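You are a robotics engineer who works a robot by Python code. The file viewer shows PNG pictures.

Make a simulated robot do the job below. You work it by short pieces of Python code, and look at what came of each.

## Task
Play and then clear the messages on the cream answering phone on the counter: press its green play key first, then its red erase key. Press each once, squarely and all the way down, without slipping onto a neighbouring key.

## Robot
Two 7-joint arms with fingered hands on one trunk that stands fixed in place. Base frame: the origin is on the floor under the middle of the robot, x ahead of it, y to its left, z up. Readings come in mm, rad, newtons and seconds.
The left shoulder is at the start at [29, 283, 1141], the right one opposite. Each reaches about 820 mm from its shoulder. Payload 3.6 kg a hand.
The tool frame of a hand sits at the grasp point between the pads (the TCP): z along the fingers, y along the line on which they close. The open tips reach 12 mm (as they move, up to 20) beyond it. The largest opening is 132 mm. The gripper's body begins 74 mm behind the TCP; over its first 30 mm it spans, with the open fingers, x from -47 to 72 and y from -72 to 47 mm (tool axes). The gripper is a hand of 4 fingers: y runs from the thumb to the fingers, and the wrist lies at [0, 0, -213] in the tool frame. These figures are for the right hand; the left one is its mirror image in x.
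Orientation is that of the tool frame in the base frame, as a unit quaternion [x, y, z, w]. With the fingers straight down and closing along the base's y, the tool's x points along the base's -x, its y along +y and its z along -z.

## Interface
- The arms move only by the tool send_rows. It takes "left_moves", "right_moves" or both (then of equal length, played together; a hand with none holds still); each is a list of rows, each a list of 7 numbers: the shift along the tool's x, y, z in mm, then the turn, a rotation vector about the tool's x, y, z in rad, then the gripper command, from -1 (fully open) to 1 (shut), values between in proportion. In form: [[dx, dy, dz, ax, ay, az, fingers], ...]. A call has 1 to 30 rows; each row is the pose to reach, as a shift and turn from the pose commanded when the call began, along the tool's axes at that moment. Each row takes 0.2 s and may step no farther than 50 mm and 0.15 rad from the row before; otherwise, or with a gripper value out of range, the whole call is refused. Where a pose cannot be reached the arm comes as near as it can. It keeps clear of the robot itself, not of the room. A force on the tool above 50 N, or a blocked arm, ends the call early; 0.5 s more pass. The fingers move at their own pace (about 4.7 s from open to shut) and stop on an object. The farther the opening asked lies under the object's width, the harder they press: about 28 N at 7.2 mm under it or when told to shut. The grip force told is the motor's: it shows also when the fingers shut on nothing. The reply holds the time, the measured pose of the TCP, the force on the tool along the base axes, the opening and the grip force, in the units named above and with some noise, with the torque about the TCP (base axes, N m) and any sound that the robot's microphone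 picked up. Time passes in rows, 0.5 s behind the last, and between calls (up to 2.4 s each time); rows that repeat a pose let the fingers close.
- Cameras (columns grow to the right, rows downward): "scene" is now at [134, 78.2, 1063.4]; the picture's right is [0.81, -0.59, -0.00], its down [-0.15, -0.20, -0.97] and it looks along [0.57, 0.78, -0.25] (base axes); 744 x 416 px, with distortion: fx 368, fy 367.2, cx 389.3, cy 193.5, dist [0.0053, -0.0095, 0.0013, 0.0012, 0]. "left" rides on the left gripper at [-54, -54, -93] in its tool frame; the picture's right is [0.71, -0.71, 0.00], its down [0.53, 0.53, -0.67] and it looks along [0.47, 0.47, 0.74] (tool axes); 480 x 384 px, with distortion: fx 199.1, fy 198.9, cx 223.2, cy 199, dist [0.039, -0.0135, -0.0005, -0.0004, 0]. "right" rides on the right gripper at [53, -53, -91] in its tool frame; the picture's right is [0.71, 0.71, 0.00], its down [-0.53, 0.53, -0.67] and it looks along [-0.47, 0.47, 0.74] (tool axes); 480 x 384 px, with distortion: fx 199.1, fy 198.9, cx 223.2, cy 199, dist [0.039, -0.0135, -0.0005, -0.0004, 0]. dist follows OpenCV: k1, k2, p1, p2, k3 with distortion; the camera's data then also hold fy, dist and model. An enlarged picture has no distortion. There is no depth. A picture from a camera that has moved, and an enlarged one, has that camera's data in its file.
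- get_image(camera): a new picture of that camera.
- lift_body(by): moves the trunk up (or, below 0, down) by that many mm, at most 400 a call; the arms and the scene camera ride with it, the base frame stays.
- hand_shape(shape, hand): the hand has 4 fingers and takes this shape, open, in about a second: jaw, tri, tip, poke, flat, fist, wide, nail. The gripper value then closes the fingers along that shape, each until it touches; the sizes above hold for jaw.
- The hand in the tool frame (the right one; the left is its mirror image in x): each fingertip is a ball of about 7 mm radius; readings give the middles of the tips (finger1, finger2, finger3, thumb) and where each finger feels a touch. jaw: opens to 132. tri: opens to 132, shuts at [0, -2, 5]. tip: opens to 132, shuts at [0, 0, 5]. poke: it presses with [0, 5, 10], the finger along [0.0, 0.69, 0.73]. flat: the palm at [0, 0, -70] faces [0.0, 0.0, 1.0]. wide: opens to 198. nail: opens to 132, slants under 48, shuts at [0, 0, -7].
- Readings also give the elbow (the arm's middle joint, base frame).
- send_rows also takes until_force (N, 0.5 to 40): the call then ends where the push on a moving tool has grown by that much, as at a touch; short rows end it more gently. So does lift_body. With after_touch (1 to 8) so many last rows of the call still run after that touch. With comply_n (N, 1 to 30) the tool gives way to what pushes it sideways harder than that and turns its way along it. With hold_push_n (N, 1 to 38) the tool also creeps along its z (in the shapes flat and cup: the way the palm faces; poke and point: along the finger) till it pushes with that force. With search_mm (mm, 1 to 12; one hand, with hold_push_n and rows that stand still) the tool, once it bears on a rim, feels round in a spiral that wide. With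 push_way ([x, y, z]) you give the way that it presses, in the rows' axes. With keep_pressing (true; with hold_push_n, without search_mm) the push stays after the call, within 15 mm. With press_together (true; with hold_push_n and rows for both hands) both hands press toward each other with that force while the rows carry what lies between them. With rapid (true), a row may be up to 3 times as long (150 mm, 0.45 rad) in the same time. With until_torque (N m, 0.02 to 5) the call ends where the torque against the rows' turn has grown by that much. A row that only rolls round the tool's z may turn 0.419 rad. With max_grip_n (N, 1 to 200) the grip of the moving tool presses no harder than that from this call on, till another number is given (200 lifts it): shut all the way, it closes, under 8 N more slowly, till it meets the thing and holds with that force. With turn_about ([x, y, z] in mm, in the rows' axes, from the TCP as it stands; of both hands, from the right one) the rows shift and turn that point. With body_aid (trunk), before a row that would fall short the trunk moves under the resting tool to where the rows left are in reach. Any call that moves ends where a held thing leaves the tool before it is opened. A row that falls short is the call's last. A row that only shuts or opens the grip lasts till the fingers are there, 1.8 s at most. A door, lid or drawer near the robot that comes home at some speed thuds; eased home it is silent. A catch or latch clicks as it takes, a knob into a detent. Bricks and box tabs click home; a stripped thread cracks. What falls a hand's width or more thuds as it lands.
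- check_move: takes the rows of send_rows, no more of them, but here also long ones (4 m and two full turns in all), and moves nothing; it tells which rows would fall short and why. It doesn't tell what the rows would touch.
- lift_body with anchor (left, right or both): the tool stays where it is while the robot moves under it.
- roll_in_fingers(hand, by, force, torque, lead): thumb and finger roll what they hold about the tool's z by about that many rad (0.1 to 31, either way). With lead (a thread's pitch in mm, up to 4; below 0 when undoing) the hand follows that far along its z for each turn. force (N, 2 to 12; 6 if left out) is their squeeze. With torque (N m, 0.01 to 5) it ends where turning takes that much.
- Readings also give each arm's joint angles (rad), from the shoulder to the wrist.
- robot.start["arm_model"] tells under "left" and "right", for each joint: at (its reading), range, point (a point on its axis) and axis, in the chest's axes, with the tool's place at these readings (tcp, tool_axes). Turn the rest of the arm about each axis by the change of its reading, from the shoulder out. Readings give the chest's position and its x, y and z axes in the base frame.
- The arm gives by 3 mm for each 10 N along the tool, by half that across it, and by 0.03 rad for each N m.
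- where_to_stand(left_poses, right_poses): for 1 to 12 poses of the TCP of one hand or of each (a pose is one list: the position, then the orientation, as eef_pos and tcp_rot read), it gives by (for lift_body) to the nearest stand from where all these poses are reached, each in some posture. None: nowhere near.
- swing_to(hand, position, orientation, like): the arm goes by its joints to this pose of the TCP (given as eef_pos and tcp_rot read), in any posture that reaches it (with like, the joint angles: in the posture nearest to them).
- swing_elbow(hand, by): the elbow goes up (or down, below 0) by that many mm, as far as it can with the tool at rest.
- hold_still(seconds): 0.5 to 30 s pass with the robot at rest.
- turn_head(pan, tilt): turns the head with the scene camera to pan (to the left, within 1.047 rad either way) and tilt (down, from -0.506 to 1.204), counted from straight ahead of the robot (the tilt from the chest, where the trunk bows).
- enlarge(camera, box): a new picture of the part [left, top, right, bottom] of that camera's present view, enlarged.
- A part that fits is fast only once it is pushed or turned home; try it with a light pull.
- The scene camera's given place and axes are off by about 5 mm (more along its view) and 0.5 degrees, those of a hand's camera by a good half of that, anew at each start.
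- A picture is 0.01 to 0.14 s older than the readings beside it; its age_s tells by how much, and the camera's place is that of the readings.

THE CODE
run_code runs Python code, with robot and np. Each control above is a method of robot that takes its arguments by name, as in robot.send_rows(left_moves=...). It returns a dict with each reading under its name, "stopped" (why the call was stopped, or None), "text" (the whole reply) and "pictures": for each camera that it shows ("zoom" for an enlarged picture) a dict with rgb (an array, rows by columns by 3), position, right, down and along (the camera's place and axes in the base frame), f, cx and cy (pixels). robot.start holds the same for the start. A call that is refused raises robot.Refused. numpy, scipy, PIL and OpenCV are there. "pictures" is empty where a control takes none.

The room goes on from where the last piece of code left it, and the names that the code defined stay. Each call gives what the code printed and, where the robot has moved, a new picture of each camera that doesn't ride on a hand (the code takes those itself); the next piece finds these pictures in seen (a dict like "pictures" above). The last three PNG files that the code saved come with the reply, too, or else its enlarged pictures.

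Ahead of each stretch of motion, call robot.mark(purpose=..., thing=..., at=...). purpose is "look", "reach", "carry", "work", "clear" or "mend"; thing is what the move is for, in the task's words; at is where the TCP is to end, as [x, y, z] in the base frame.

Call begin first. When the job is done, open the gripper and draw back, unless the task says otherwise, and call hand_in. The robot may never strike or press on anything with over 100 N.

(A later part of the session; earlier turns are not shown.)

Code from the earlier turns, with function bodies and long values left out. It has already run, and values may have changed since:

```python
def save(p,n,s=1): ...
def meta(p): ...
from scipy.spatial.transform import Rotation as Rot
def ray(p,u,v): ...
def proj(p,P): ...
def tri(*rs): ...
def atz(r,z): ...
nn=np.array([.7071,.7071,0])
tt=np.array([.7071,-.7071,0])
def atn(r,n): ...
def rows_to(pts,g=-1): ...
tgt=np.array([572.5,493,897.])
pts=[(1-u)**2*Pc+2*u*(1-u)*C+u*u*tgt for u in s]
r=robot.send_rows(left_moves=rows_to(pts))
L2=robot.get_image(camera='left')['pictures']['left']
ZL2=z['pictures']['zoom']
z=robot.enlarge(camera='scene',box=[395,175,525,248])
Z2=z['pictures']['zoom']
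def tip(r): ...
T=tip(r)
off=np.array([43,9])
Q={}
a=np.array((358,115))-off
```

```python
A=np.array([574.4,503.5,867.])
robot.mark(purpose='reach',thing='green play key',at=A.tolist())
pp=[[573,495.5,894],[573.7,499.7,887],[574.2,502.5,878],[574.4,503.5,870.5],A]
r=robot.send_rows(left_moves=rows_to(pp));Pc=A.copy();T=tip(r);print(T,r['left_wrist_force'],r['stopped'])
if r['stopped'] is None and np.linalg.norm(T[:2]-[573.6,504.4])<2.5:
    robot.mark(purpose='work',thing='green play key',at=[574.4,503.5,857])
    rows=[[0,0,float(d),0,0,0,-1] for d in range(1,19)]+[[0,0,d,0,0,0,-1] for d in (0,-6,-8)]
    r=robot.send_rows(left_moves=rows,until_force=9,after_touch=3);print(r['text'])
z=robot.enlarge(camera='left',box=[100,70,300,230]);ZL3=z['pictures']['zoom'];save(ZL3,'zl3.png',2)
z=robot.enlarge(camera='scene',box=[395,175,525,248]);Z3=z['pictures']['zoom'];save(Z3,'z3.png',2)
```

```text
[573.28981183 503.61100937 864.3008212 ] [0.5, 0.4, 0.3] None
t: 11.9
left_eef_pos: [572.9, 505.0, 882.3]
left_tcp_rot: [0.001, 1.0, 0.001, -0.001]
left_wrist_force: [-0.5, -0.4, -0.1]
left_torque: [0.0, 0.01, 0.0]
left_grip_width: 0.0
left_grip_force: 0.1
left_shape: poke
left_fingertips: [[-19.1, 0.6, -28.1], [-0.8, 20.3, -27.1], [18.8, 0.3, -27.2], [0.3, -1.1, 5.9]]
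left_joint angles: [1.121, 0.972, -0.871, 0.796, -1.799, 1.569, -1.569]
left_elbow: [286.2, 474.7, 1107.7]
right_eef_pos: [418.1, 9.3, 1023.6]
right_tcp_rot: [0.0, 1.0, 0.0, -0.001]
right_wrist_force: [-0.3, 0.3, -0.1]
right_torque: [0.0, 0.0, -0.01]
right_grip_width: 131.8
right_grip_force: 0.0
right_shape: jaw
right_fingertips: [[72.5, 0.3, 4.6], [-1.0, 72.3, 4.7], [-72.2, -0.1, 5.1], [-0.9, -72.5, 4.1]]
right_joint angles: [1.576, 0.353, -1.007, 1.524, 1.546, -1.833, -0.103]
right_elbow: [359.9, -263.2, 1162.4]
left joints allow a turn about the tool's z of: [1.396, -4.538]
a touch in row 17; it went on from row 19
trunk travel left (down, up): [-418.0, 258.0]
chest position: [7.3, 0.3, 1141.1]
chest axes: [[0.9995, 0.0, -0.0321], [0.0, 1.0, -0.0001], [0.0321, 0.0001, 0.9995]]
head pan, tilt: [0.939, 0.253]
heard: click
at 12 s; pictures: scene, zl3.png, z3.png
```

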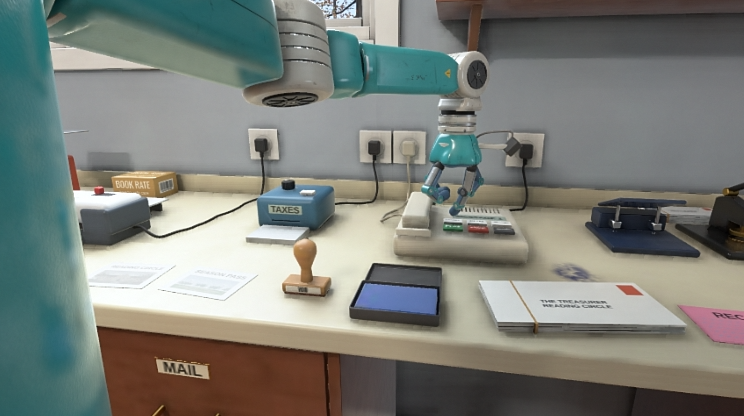

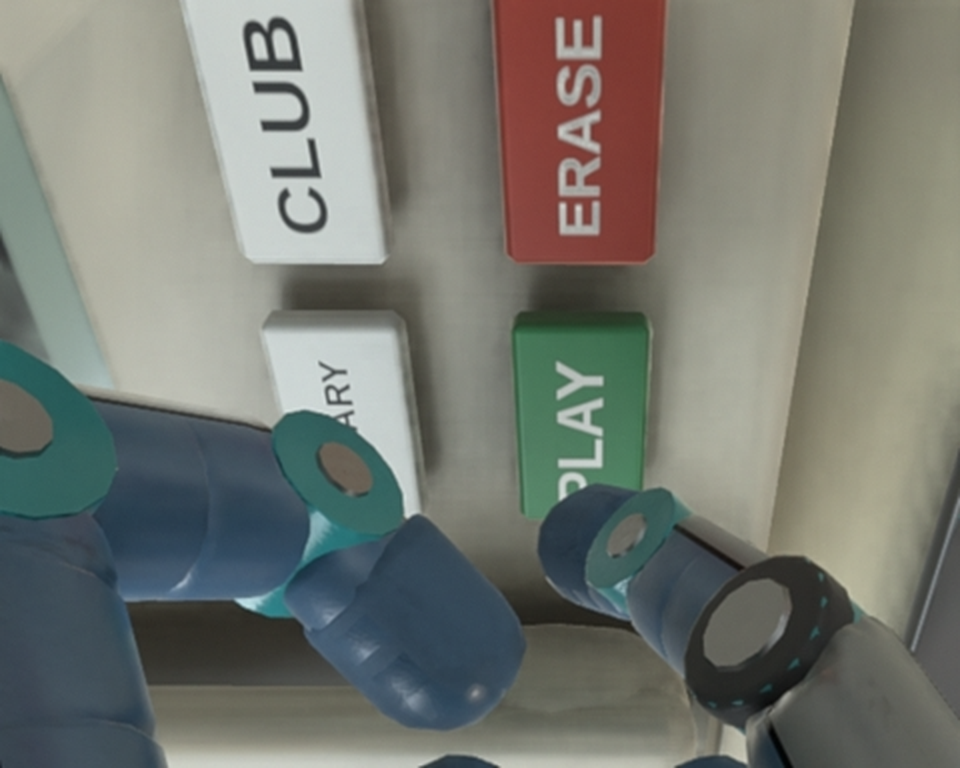

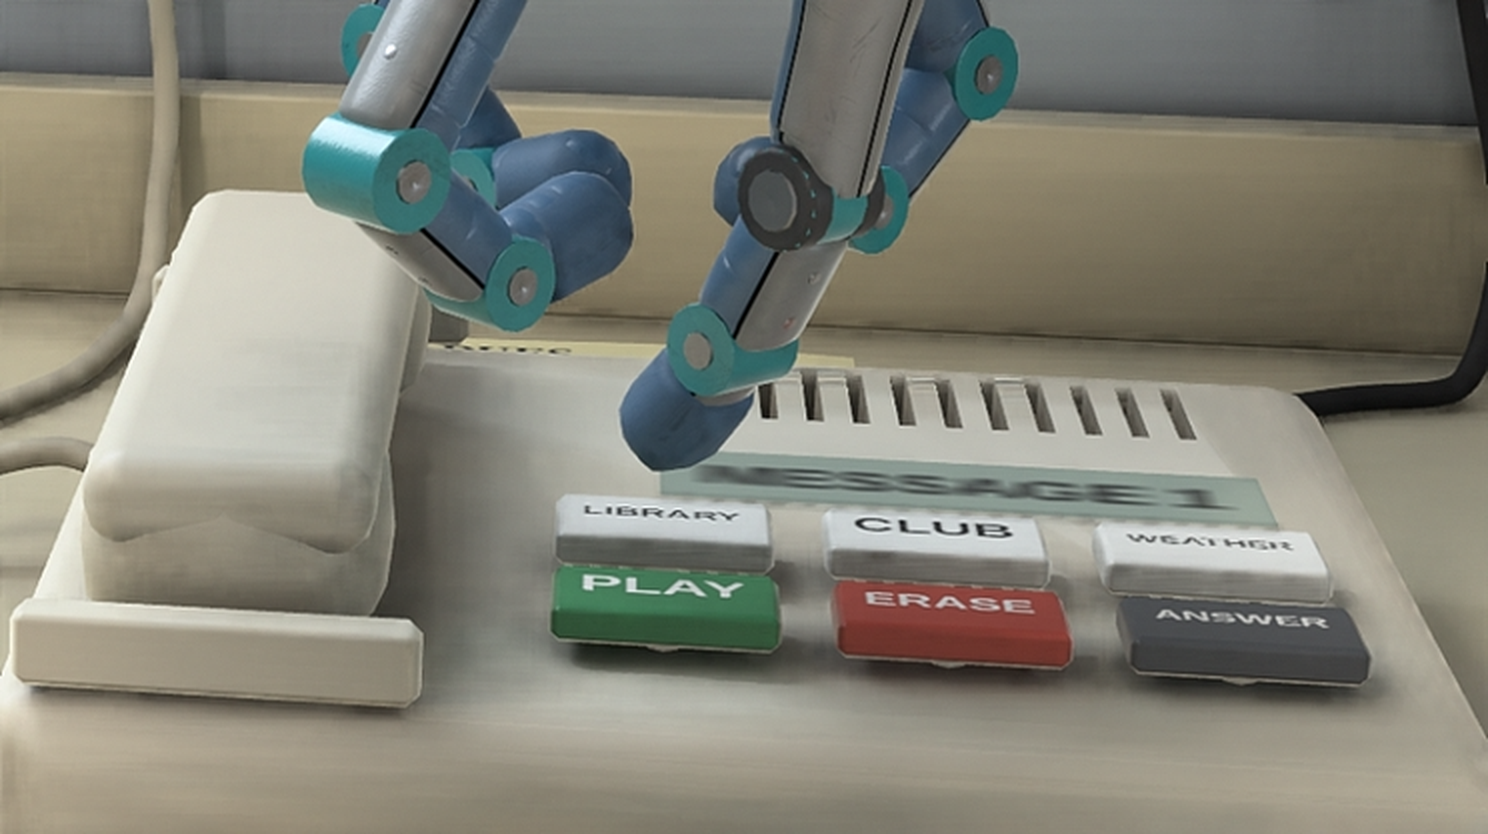

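```python
Pc=np.array(r['left_eef_pos']);T=tip(r)
B=np.array([603.3+Pc[0]-T[0],474.2+Pc[1]-T[1],868.])
robot.mark(purpose='reach',thing='red erase key',at=B.tolist())
d=B-Pc
pp=[Pc+d*[a,a,b] for a,b in [(.15,0),(.45,.1),(.75,.35),(.95,.72),(1,1)]]
r=robot.send_rows(left_moves=rows_to(pp));Pc=B.copy();T=tip(r);print(T,r['text'])
z=robot.enlarge(camera='left',box=[100,70,300,230]);ZL4=z['pictures']['zoom'];save(ZL4,'zl4.png',2)
z=robot.enlarge(camera='scene',box=[395,175,525,248]);Z4=z['pictures']['zoom'];save(Z4,'z4.png',2)
print(proj(ZL4,[T[0],T[1],849.5])*2, proj(Z4,[T[0],T[1],849.5])*2+off)
```

```text
[605.19001043 473.81020977 863.5002202 ] t: 13.3
left_eef_pos: [605.4, 473.9, 868.4]
left_tcp_rot: [0.001, 1.0, 0.001, -0.001]
left_wrist_force: [0.4, 0.0, 0.9]
left_torque: [0.0, -0.02, -0.01]
left_grip_width: 0.0
left_grip_force: 0.0
left_shape: poke
left_fingertips: [[-19.1, 0.6, -28.1], [-0.8, 20.3, -27.1], [18.8, 0.3, -27.2], [0.2, -0.1, 4.9]]
left_joint angles: [1.227, 0.787, -0.915, 0.503, -1.838, 1.52, -1.653]
left_elbow: [320.7, 422.3, 1106.4]
right_eef_pos: [418.4, 9.2, 1023.4]
right_tcp_rot: [0.0, 1.0, 0.0, -0.001]
right_wrist_force: [-0.2, -0.5, -0.9]
right_torque: [-0.01, -0.03, -0.02]
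right_grip_width: 131.8
right_grip_force: 0.2
right_shape: jaw
right_fingertips: [[72.5, 0.3, 4.6], [-1.0, 72.3, 4.7], [-72.2, -0.1, 5.1], [-0.9, -72.5, 4.1]]
right_joint angles: [1.576, 0.353, -1.007, 1.524, 1.546, -1.833, -0.101]
right_elbow: [359.9, -263.2, 1162.4]
left joints allow a turn about the tool's z of: [1.222, -4.712]
trunk travel left (down, up): [-418.0, 258.0]
chest position: [8.0, 0.5, 1141.2]
chest axes: [[0.9995, 0.0, -0.0324], [0.0, 1.0, 0.0], [0.0324, 0.0, 0.9995]]
head pan, tilt: [0.939, 0.253]
[[587.37591809 477.48043524]] [[954.14222005 603.38828878]]
at 13 s; pictures: scene, zl4.png, z4.png
```

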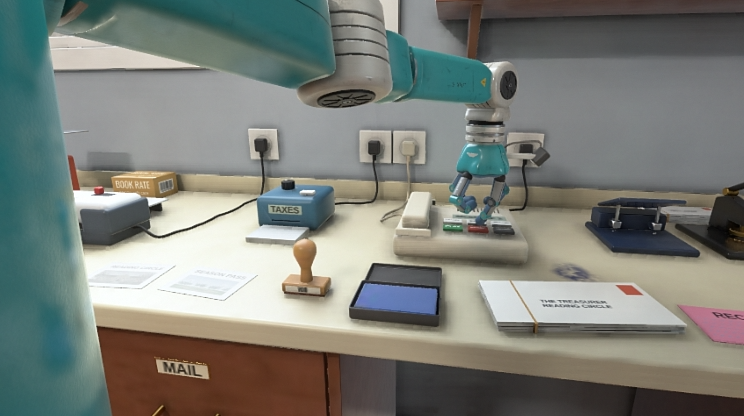

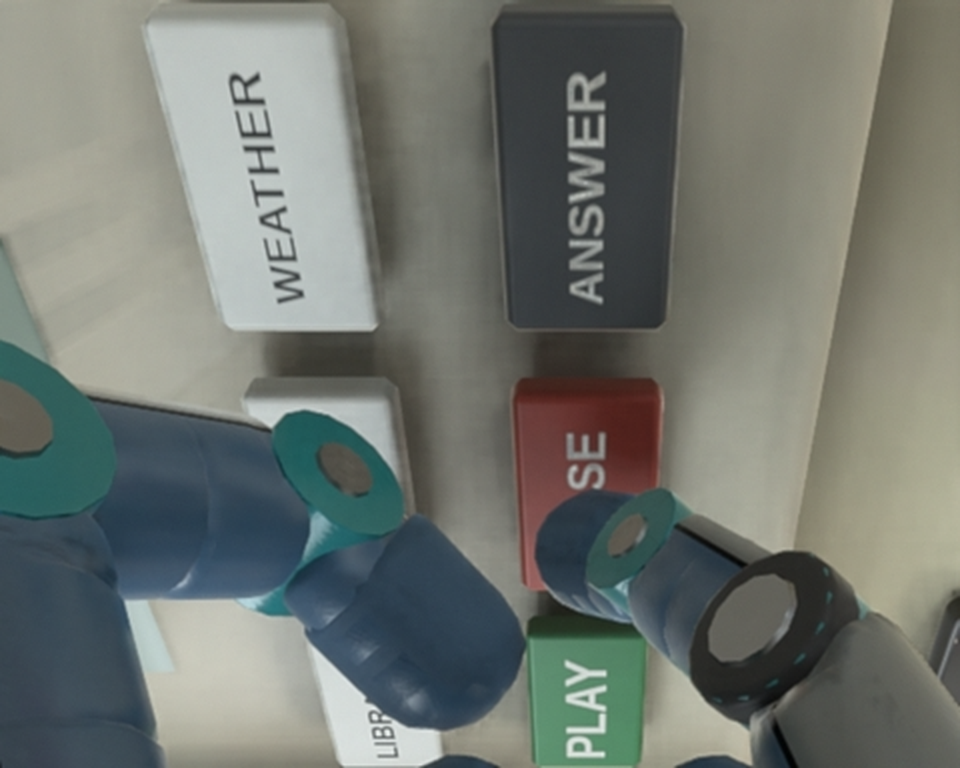

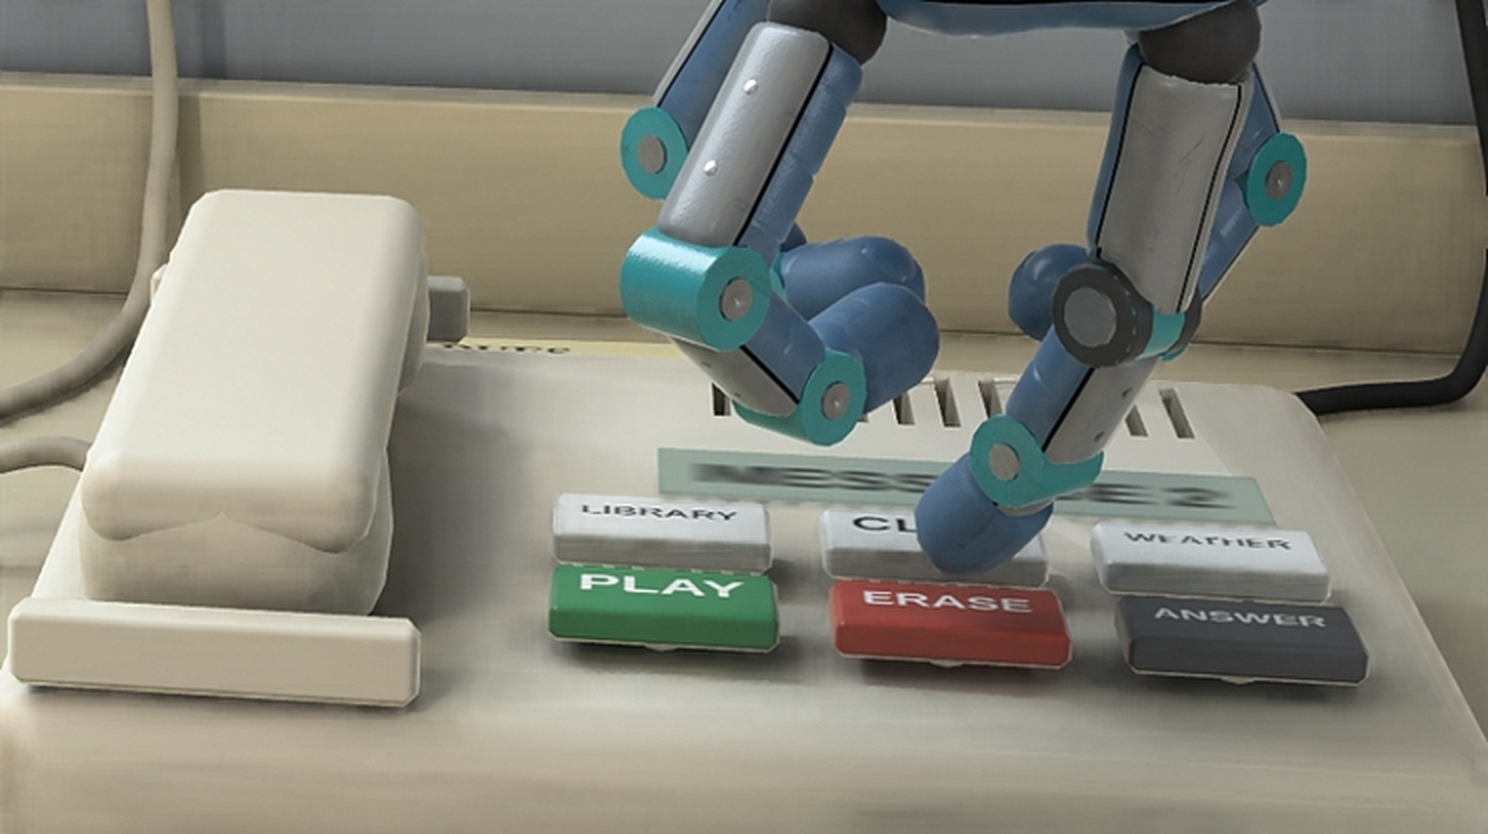

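```python
r=robot.hold_still(seconds=3);print(r['t'],r['left_eef_pos'],r['left_wrist_force'],[l for l in r['text'].split('\n') if 'heard' in l])
z=robot.enlarge(camera='scene',box=[395,175,525,248]);save(z['pictures']['zoom'],'z5.png',2)
```

```text
16.3 [605.2, 474.2, 868.4] [0.5, -0.1, 0.4] []
at 16 s; pictures: scene, z5.png
```

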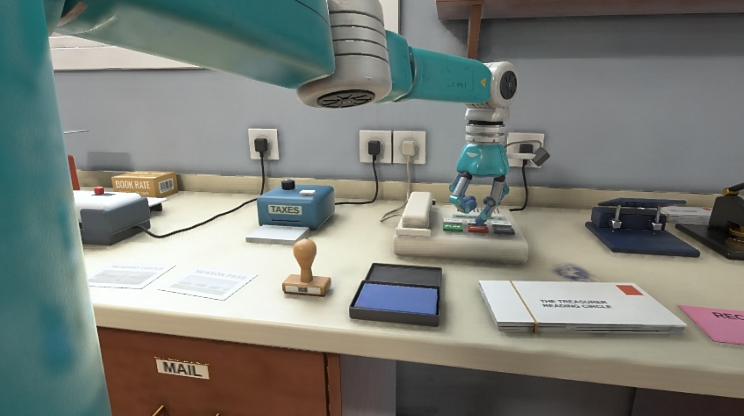

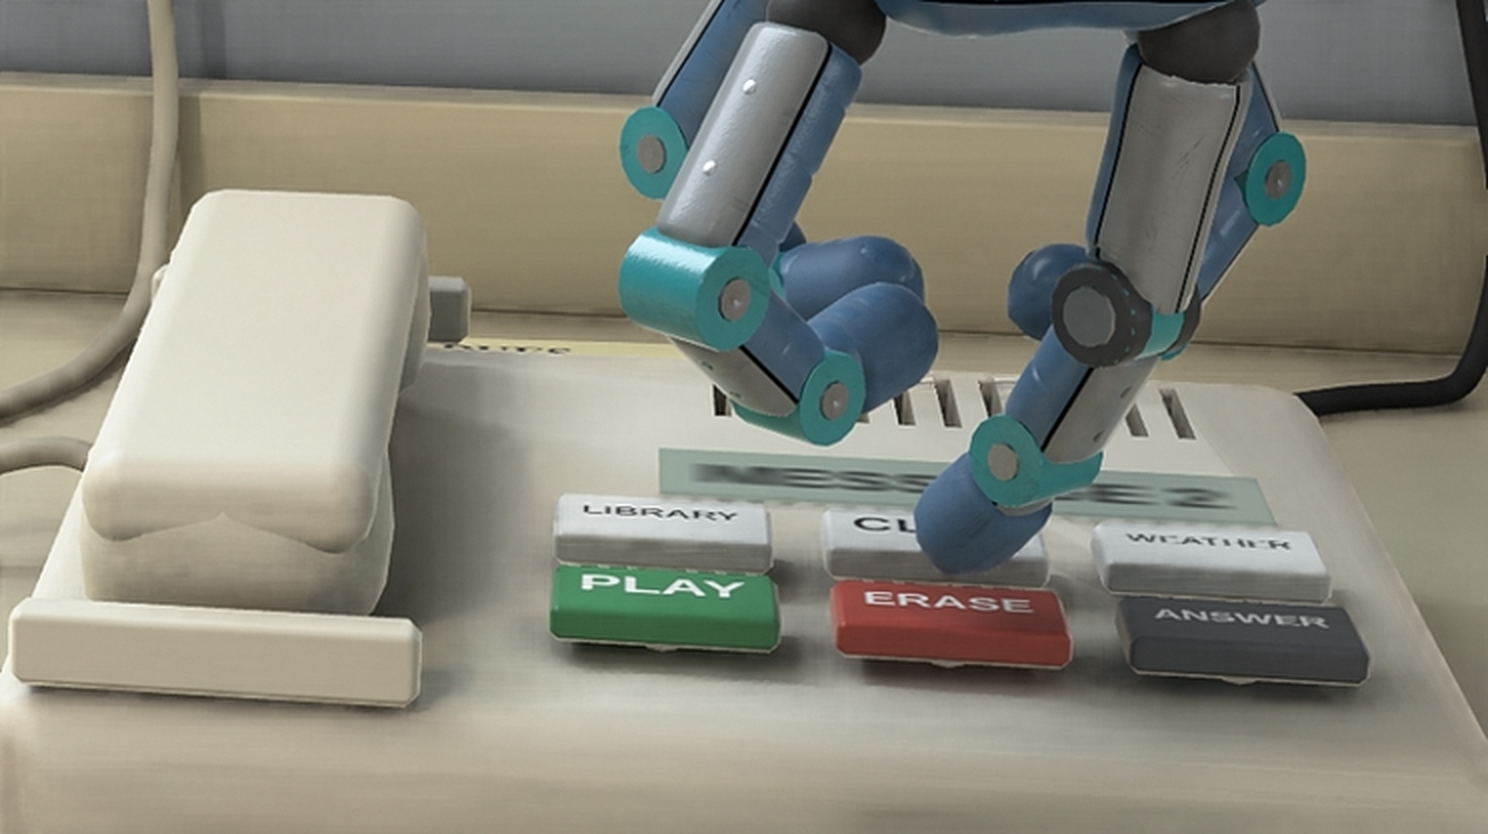

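```python
ims=[]
for i in range(3):
    r=robot.hold_still(seconds=1.5);print(r['t'],[l for l in r['text'].split('\n') if 'heard' in l])
    z=robot.enlarge(camera='scene',box=[395,175,525,248]);ims.append(z['pictures']['zoom']['rgb'][205:285,300:680])
save({'rgb':np.vstack(ims)},'seq.png',3)
```

```text
17.8 []
19.3 []
20.8 []
at 21 s; pictures: scene, seq.png
```

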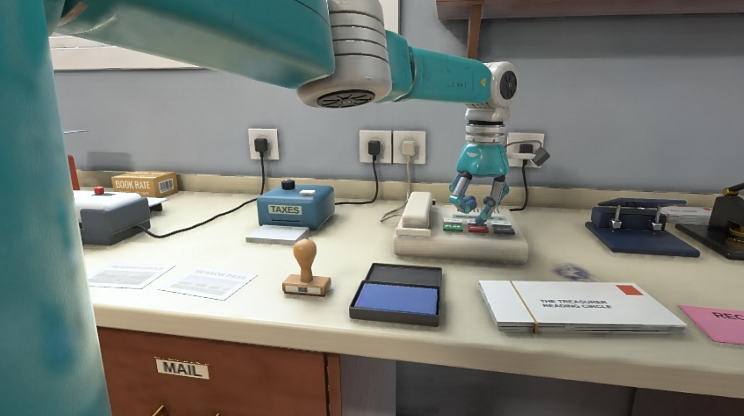

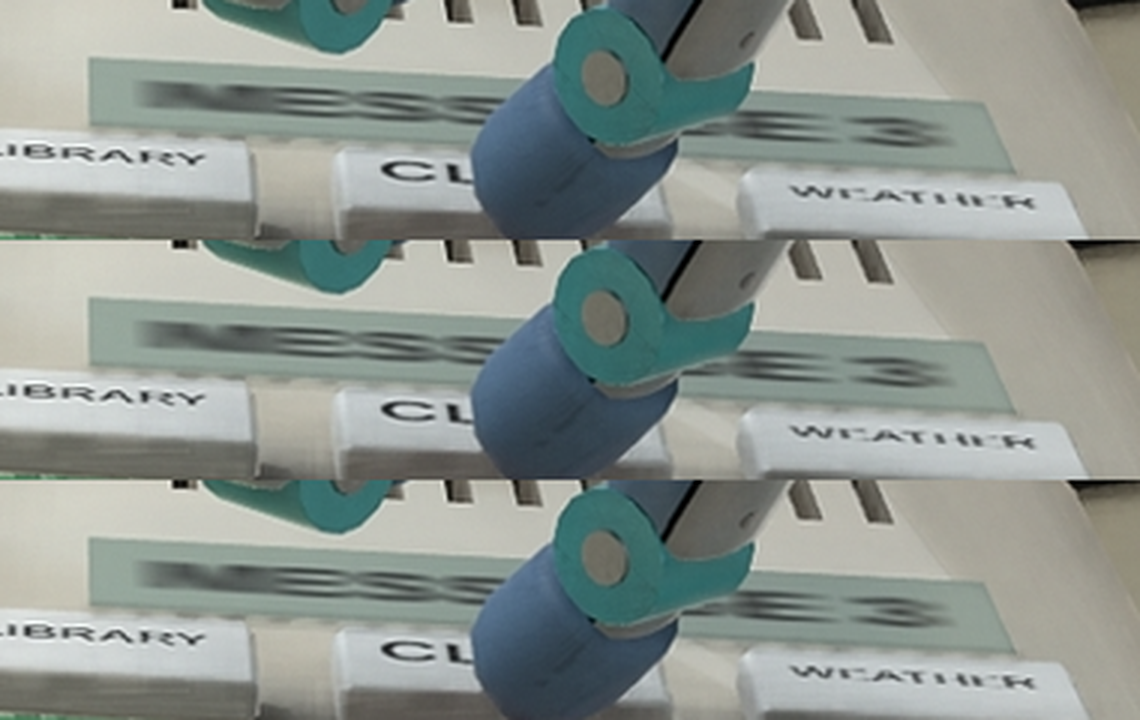

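```python
r=robot.hold_still(seconds=1.2);print(r['t'],[l for l in r['text'].split('\n') if 'heard' in l])
z=robot.enlarge(camera='scene',box=[395,175,525,248]);save({'rgb':z['pictures']['zoom']['rgb'][185:345,260:700]},'seq.png',3)
print(robot.check_move(left_moves=[[1.2,.3,19,0,0,0,-1]])['text'])
```

```text
22.0 []
every row is in reach
left fingertips at the last pose, as now bent (base frame): [[622.0, 475.0, 877.0], [603.0, 495.0, 877.0], [584.0, 475.0, 877.0], [603.0, 475.0, 845.0]]
at 22 s; pictures: scene, seq.png
```

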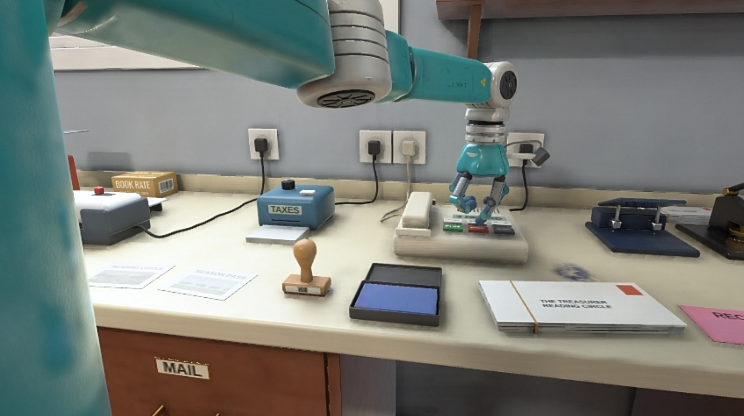

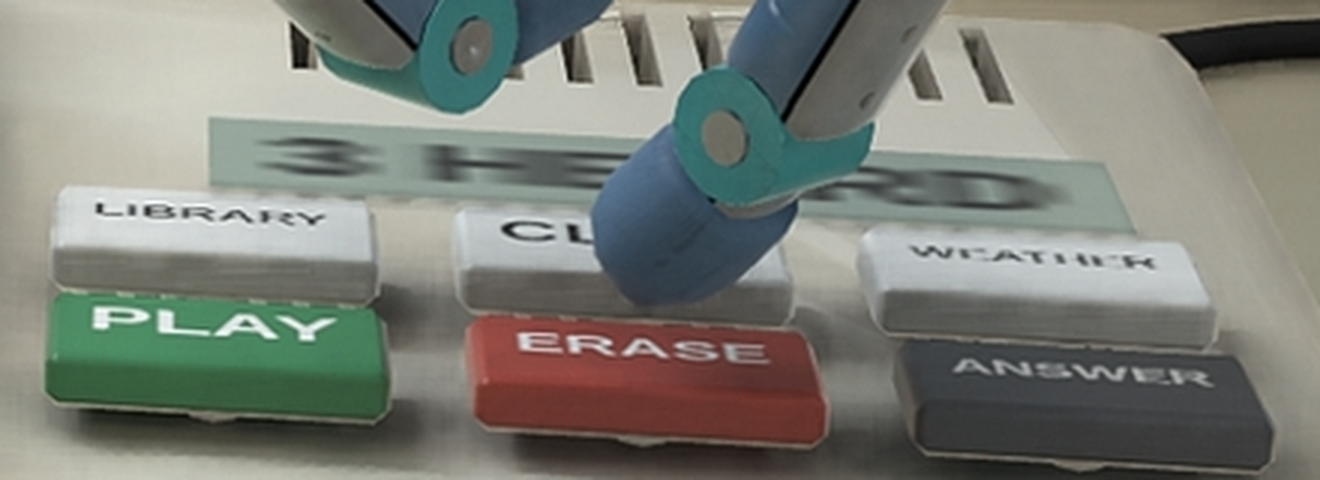

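```python
robot.mark(purpose='work',thing='red erase key',at=[604,474.3,855])
rows=[[min(d/4,1)*1.0,0,float(d),0,0,0,-1] for d in range(1,22)]+[[1.0,0,d,0,0,0,-1] for d in (6,-6,-12)]
r=robot.send_rows(left_moves=rows,until_force=9,after_touch=3);print(r['text'])
z=robot.enlarge(camera='scene',box=[395,175,525,248]);save(z['pictures']['zoom'],'z6.png',2)
L6=robot.get_image(camera='left')['pictures']['left'];save(L6,'l6.png',2)
```

```text
t: 26.9
left_eef_pos: [602.9, 473.4, 889.8]
left_tcp_rot: [0.001, 1.0, 0.001, -0.001]
left_wrist_force: [0.3, 0.5, -0.5]
left_torque: [0.04, 0.0, 0.01]
left_grip_width: 0.0
left_grip_force: 0.0
left_shape: poke
left_fingertips: [[-19.1, 0.6, -28.1], [-0.8, 20.3, -27.1], [18.8, 0.3, -27.2], [0.2, -0.1, 4.9]]
left_joint angles: [1.239, 0.833, -0.915, 0.579, -1.824, 1.564, -1.616]
left_elbow: [315.3, 432.1, 1114.1]
right_eef_pos: [418.2, 9.2, 1023.6]
right_tcp_rot: [0.0, 1.0, 0.0, -0.001]
right_wrist_force: [0.0, -0.6, 0.0]
right_torque: [0.0, 0.0, 0.03]
right_grip_width: 131.8
right_grip_force: 0.1
right_shape: jaw
right_fingertips: [[72.5, 0.3, 4.6], [-1.0, 72.3, 4.7], [-72.2, -0.1, 5.1], [-0.9, -72.5, 4.1]]
right_joint angles: [1.576, 0.353, -1.007, 1.524, 1.546, -1.833, -0.103]
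right_elbow: [359.9, -263.2, 1162.4]
left joints allow a turn about the tool's z of: [1.396, -4.712]
a touch in row 17; it went on from row 22
trunk travel left (down, up): [-418.0, 258.0]
chest position: [7.7, 0.5, 1141.2]
chest axes: [[0.9995, 0.0, -0.0322], [0.0, 1.0, 0.0], [0.0322, 0.0, 0.9995]]
head pan, tilt: [0.939, 0.253]
heard: click
at 27 s; pictures: scene, z6.png, l6.png
```

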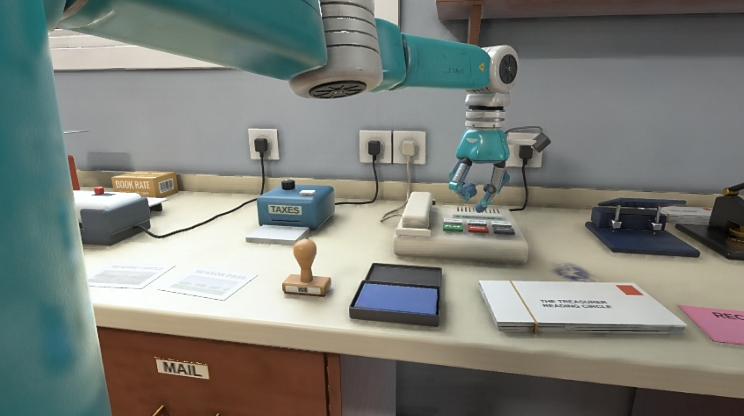

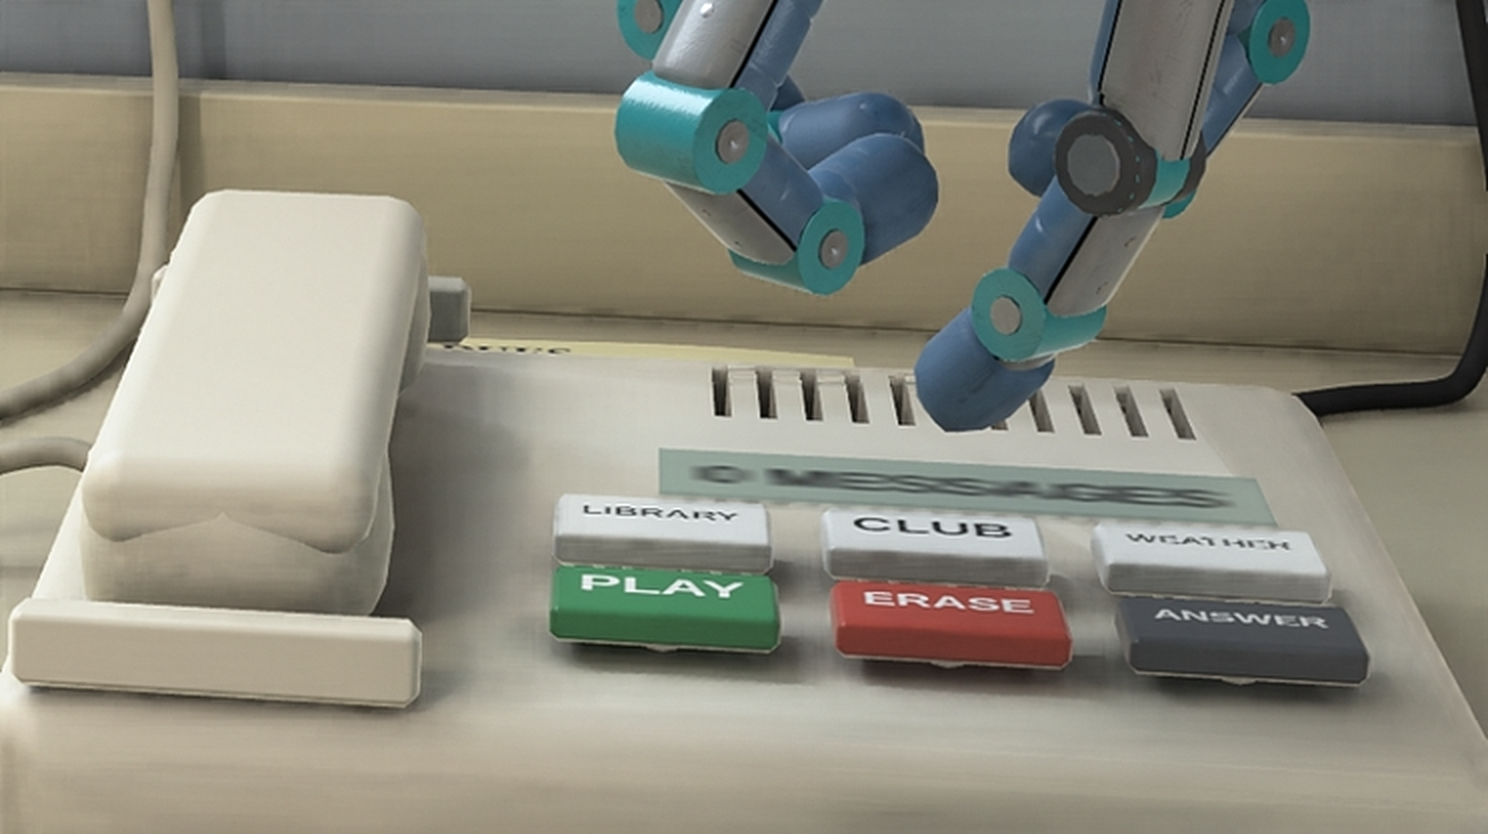

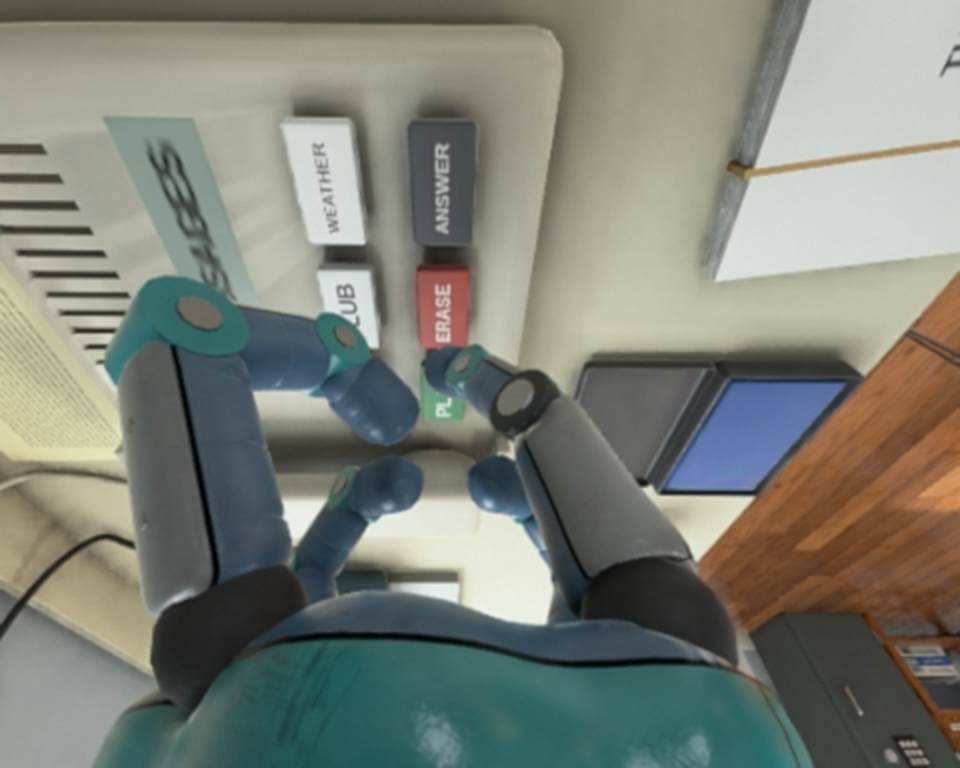

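```python
Pc=np.array(r['left_eef_pos']);E=np.array([460,430,1000.]);C=np.array([585,468,975.])
N=9;s=np.arange(1,N+1)/N;s=3*s**2-2*s**3
pts=[(1-u)**2*Pc+2*u*(1-u)*C+u*u*E for u in s]
c=robot.check_move(left_moves=rows_to(pts))['text'];print(c)
if 'every row is in reach' in c:
    robot.mark(purpose='clear',thing='answering phone',at=E.tolist())
    r=robot.send_rows(left_moves=rows_to(pts));print(r['stopped'],[l for l in r['text'].split('\n') if 'heard' in l])
    r=robot.hand_shape(shape='jaw',hand='left');print(r['text'])
z=robot.enlarge(camera='scene',box=[385,170,545,280]);save(z['pictures']['zoom'],'z7.png',2)
```

```text
every row is in reach
left fingertips at the last pose, as now bent (base frame): [[480.0, 431.0, 1027.0], [461.0, 451.0, 1027.0], [442.0, 431.0, 1027.0], [461.0, 431.0, 995.0]]
None []
t: 30.0
left_eef_pos: [460.8, 430.9, 1000.7]
left_tcp_rot: [0.001, 1.0, 0.001, -0.001]
left_wrist_force: [-0.4, -0.1, -0.3]
left_torque: [0.05, -0.02, 0.01]
left_grip_width: 131.8
left_grip_force: 0.0
left_shape: jaw
left_fingertips: [[-71.7, -0.1, 6.1], [0.3, 71.3, 6.3], [70.9, -0.4, 5.5], [0.3, -68.3, 7.3]]
left_joint angles: [1.038, 1.353, -0.733, 1.663, -1.548, 1.775, -1.035]
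left_elbow: [201.8, 549.9, 1160.4]
right_eef_pos: [418.1, 9.3, 1023.5]
right_tcp_rot: [0.0, 1.0, 0.0, -0.001]
right_wrist_force: [-0.3, 0.0, -0.3]
right_torque: [0.02, 0.02, -0.05]
right_grip_width: 131.8
right_grip_force: 0.0
right_shape: jaw
right_fingertips: [[72.5, 0.3, 4.6], [-1.0, 72.3, 4.7], [-72.2, -0.1, 5.1], [-0.9, -72.5, 4.1]]
right_joint angles: [1.576, 0.353, -1.007, 1.522, 1.546, -1.833, -0.103]
right_elbow: [359.9, -263.2, 1162.4]
trunk travel left (down, up): [-418.0, 258.0]
chest position: [7.6, 0.6, 1141.2]
chest axes: [[0.9995, 0.0, -0.0321], [0.0, 1.0, -0.0001], [0.0321, 0.0001, 0.9995]]
head pan, tilt: [0.939, 0.253]
at 30 s; pictures: scene, z7.png
```

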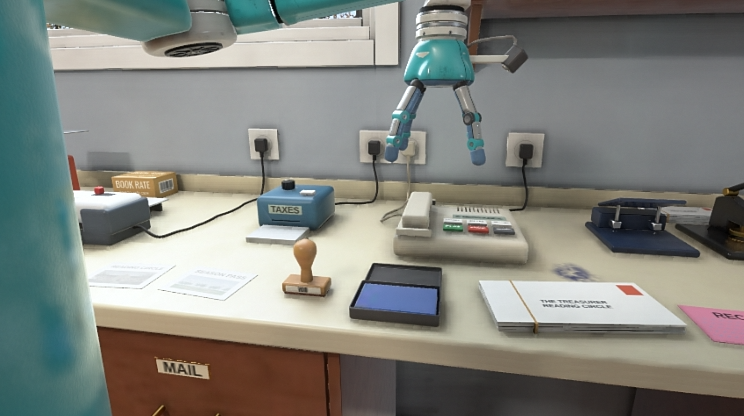

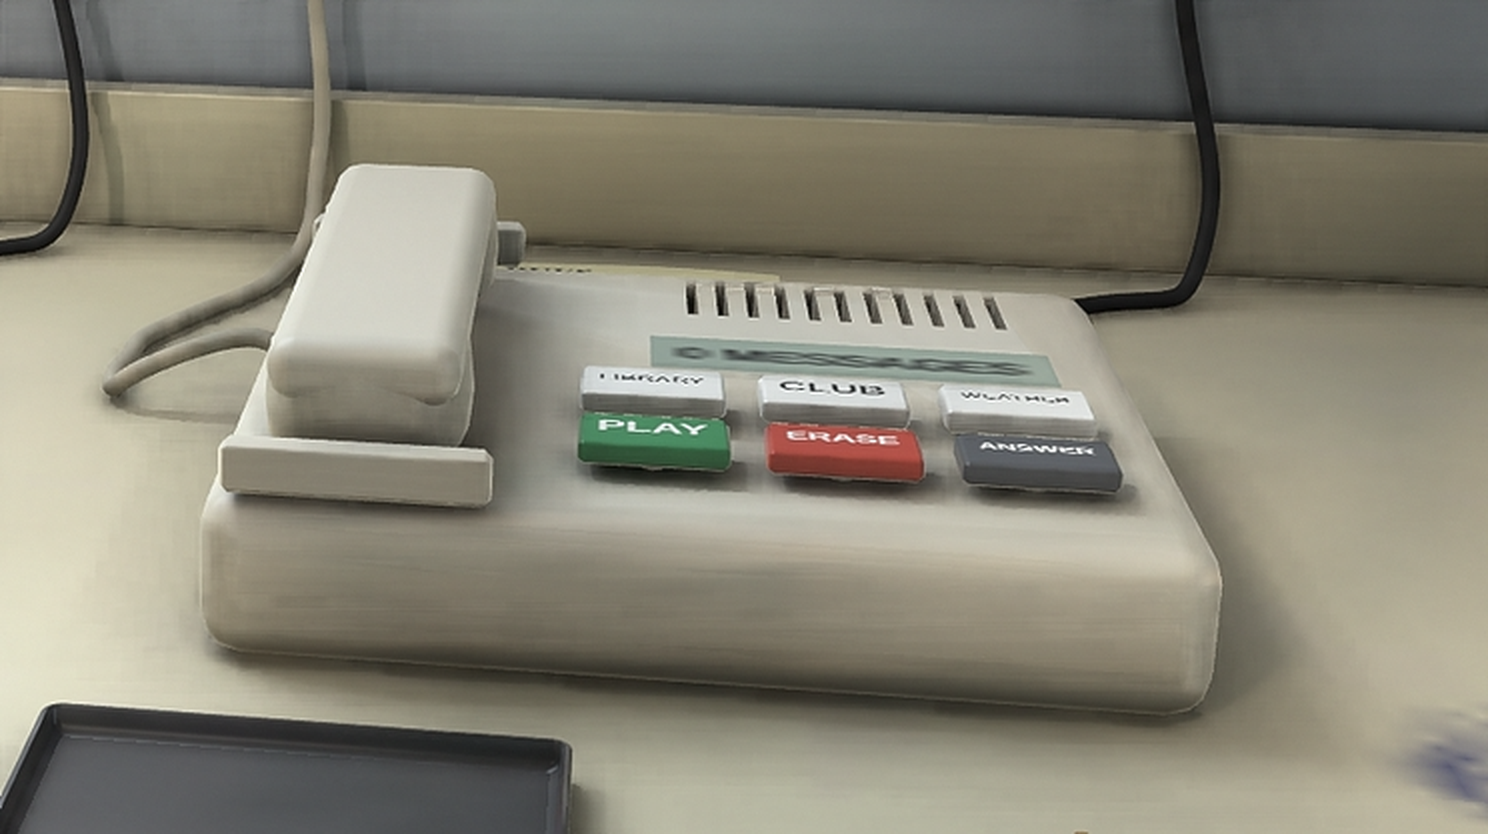

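Request:
hand_in()

```text
Handed in.
```

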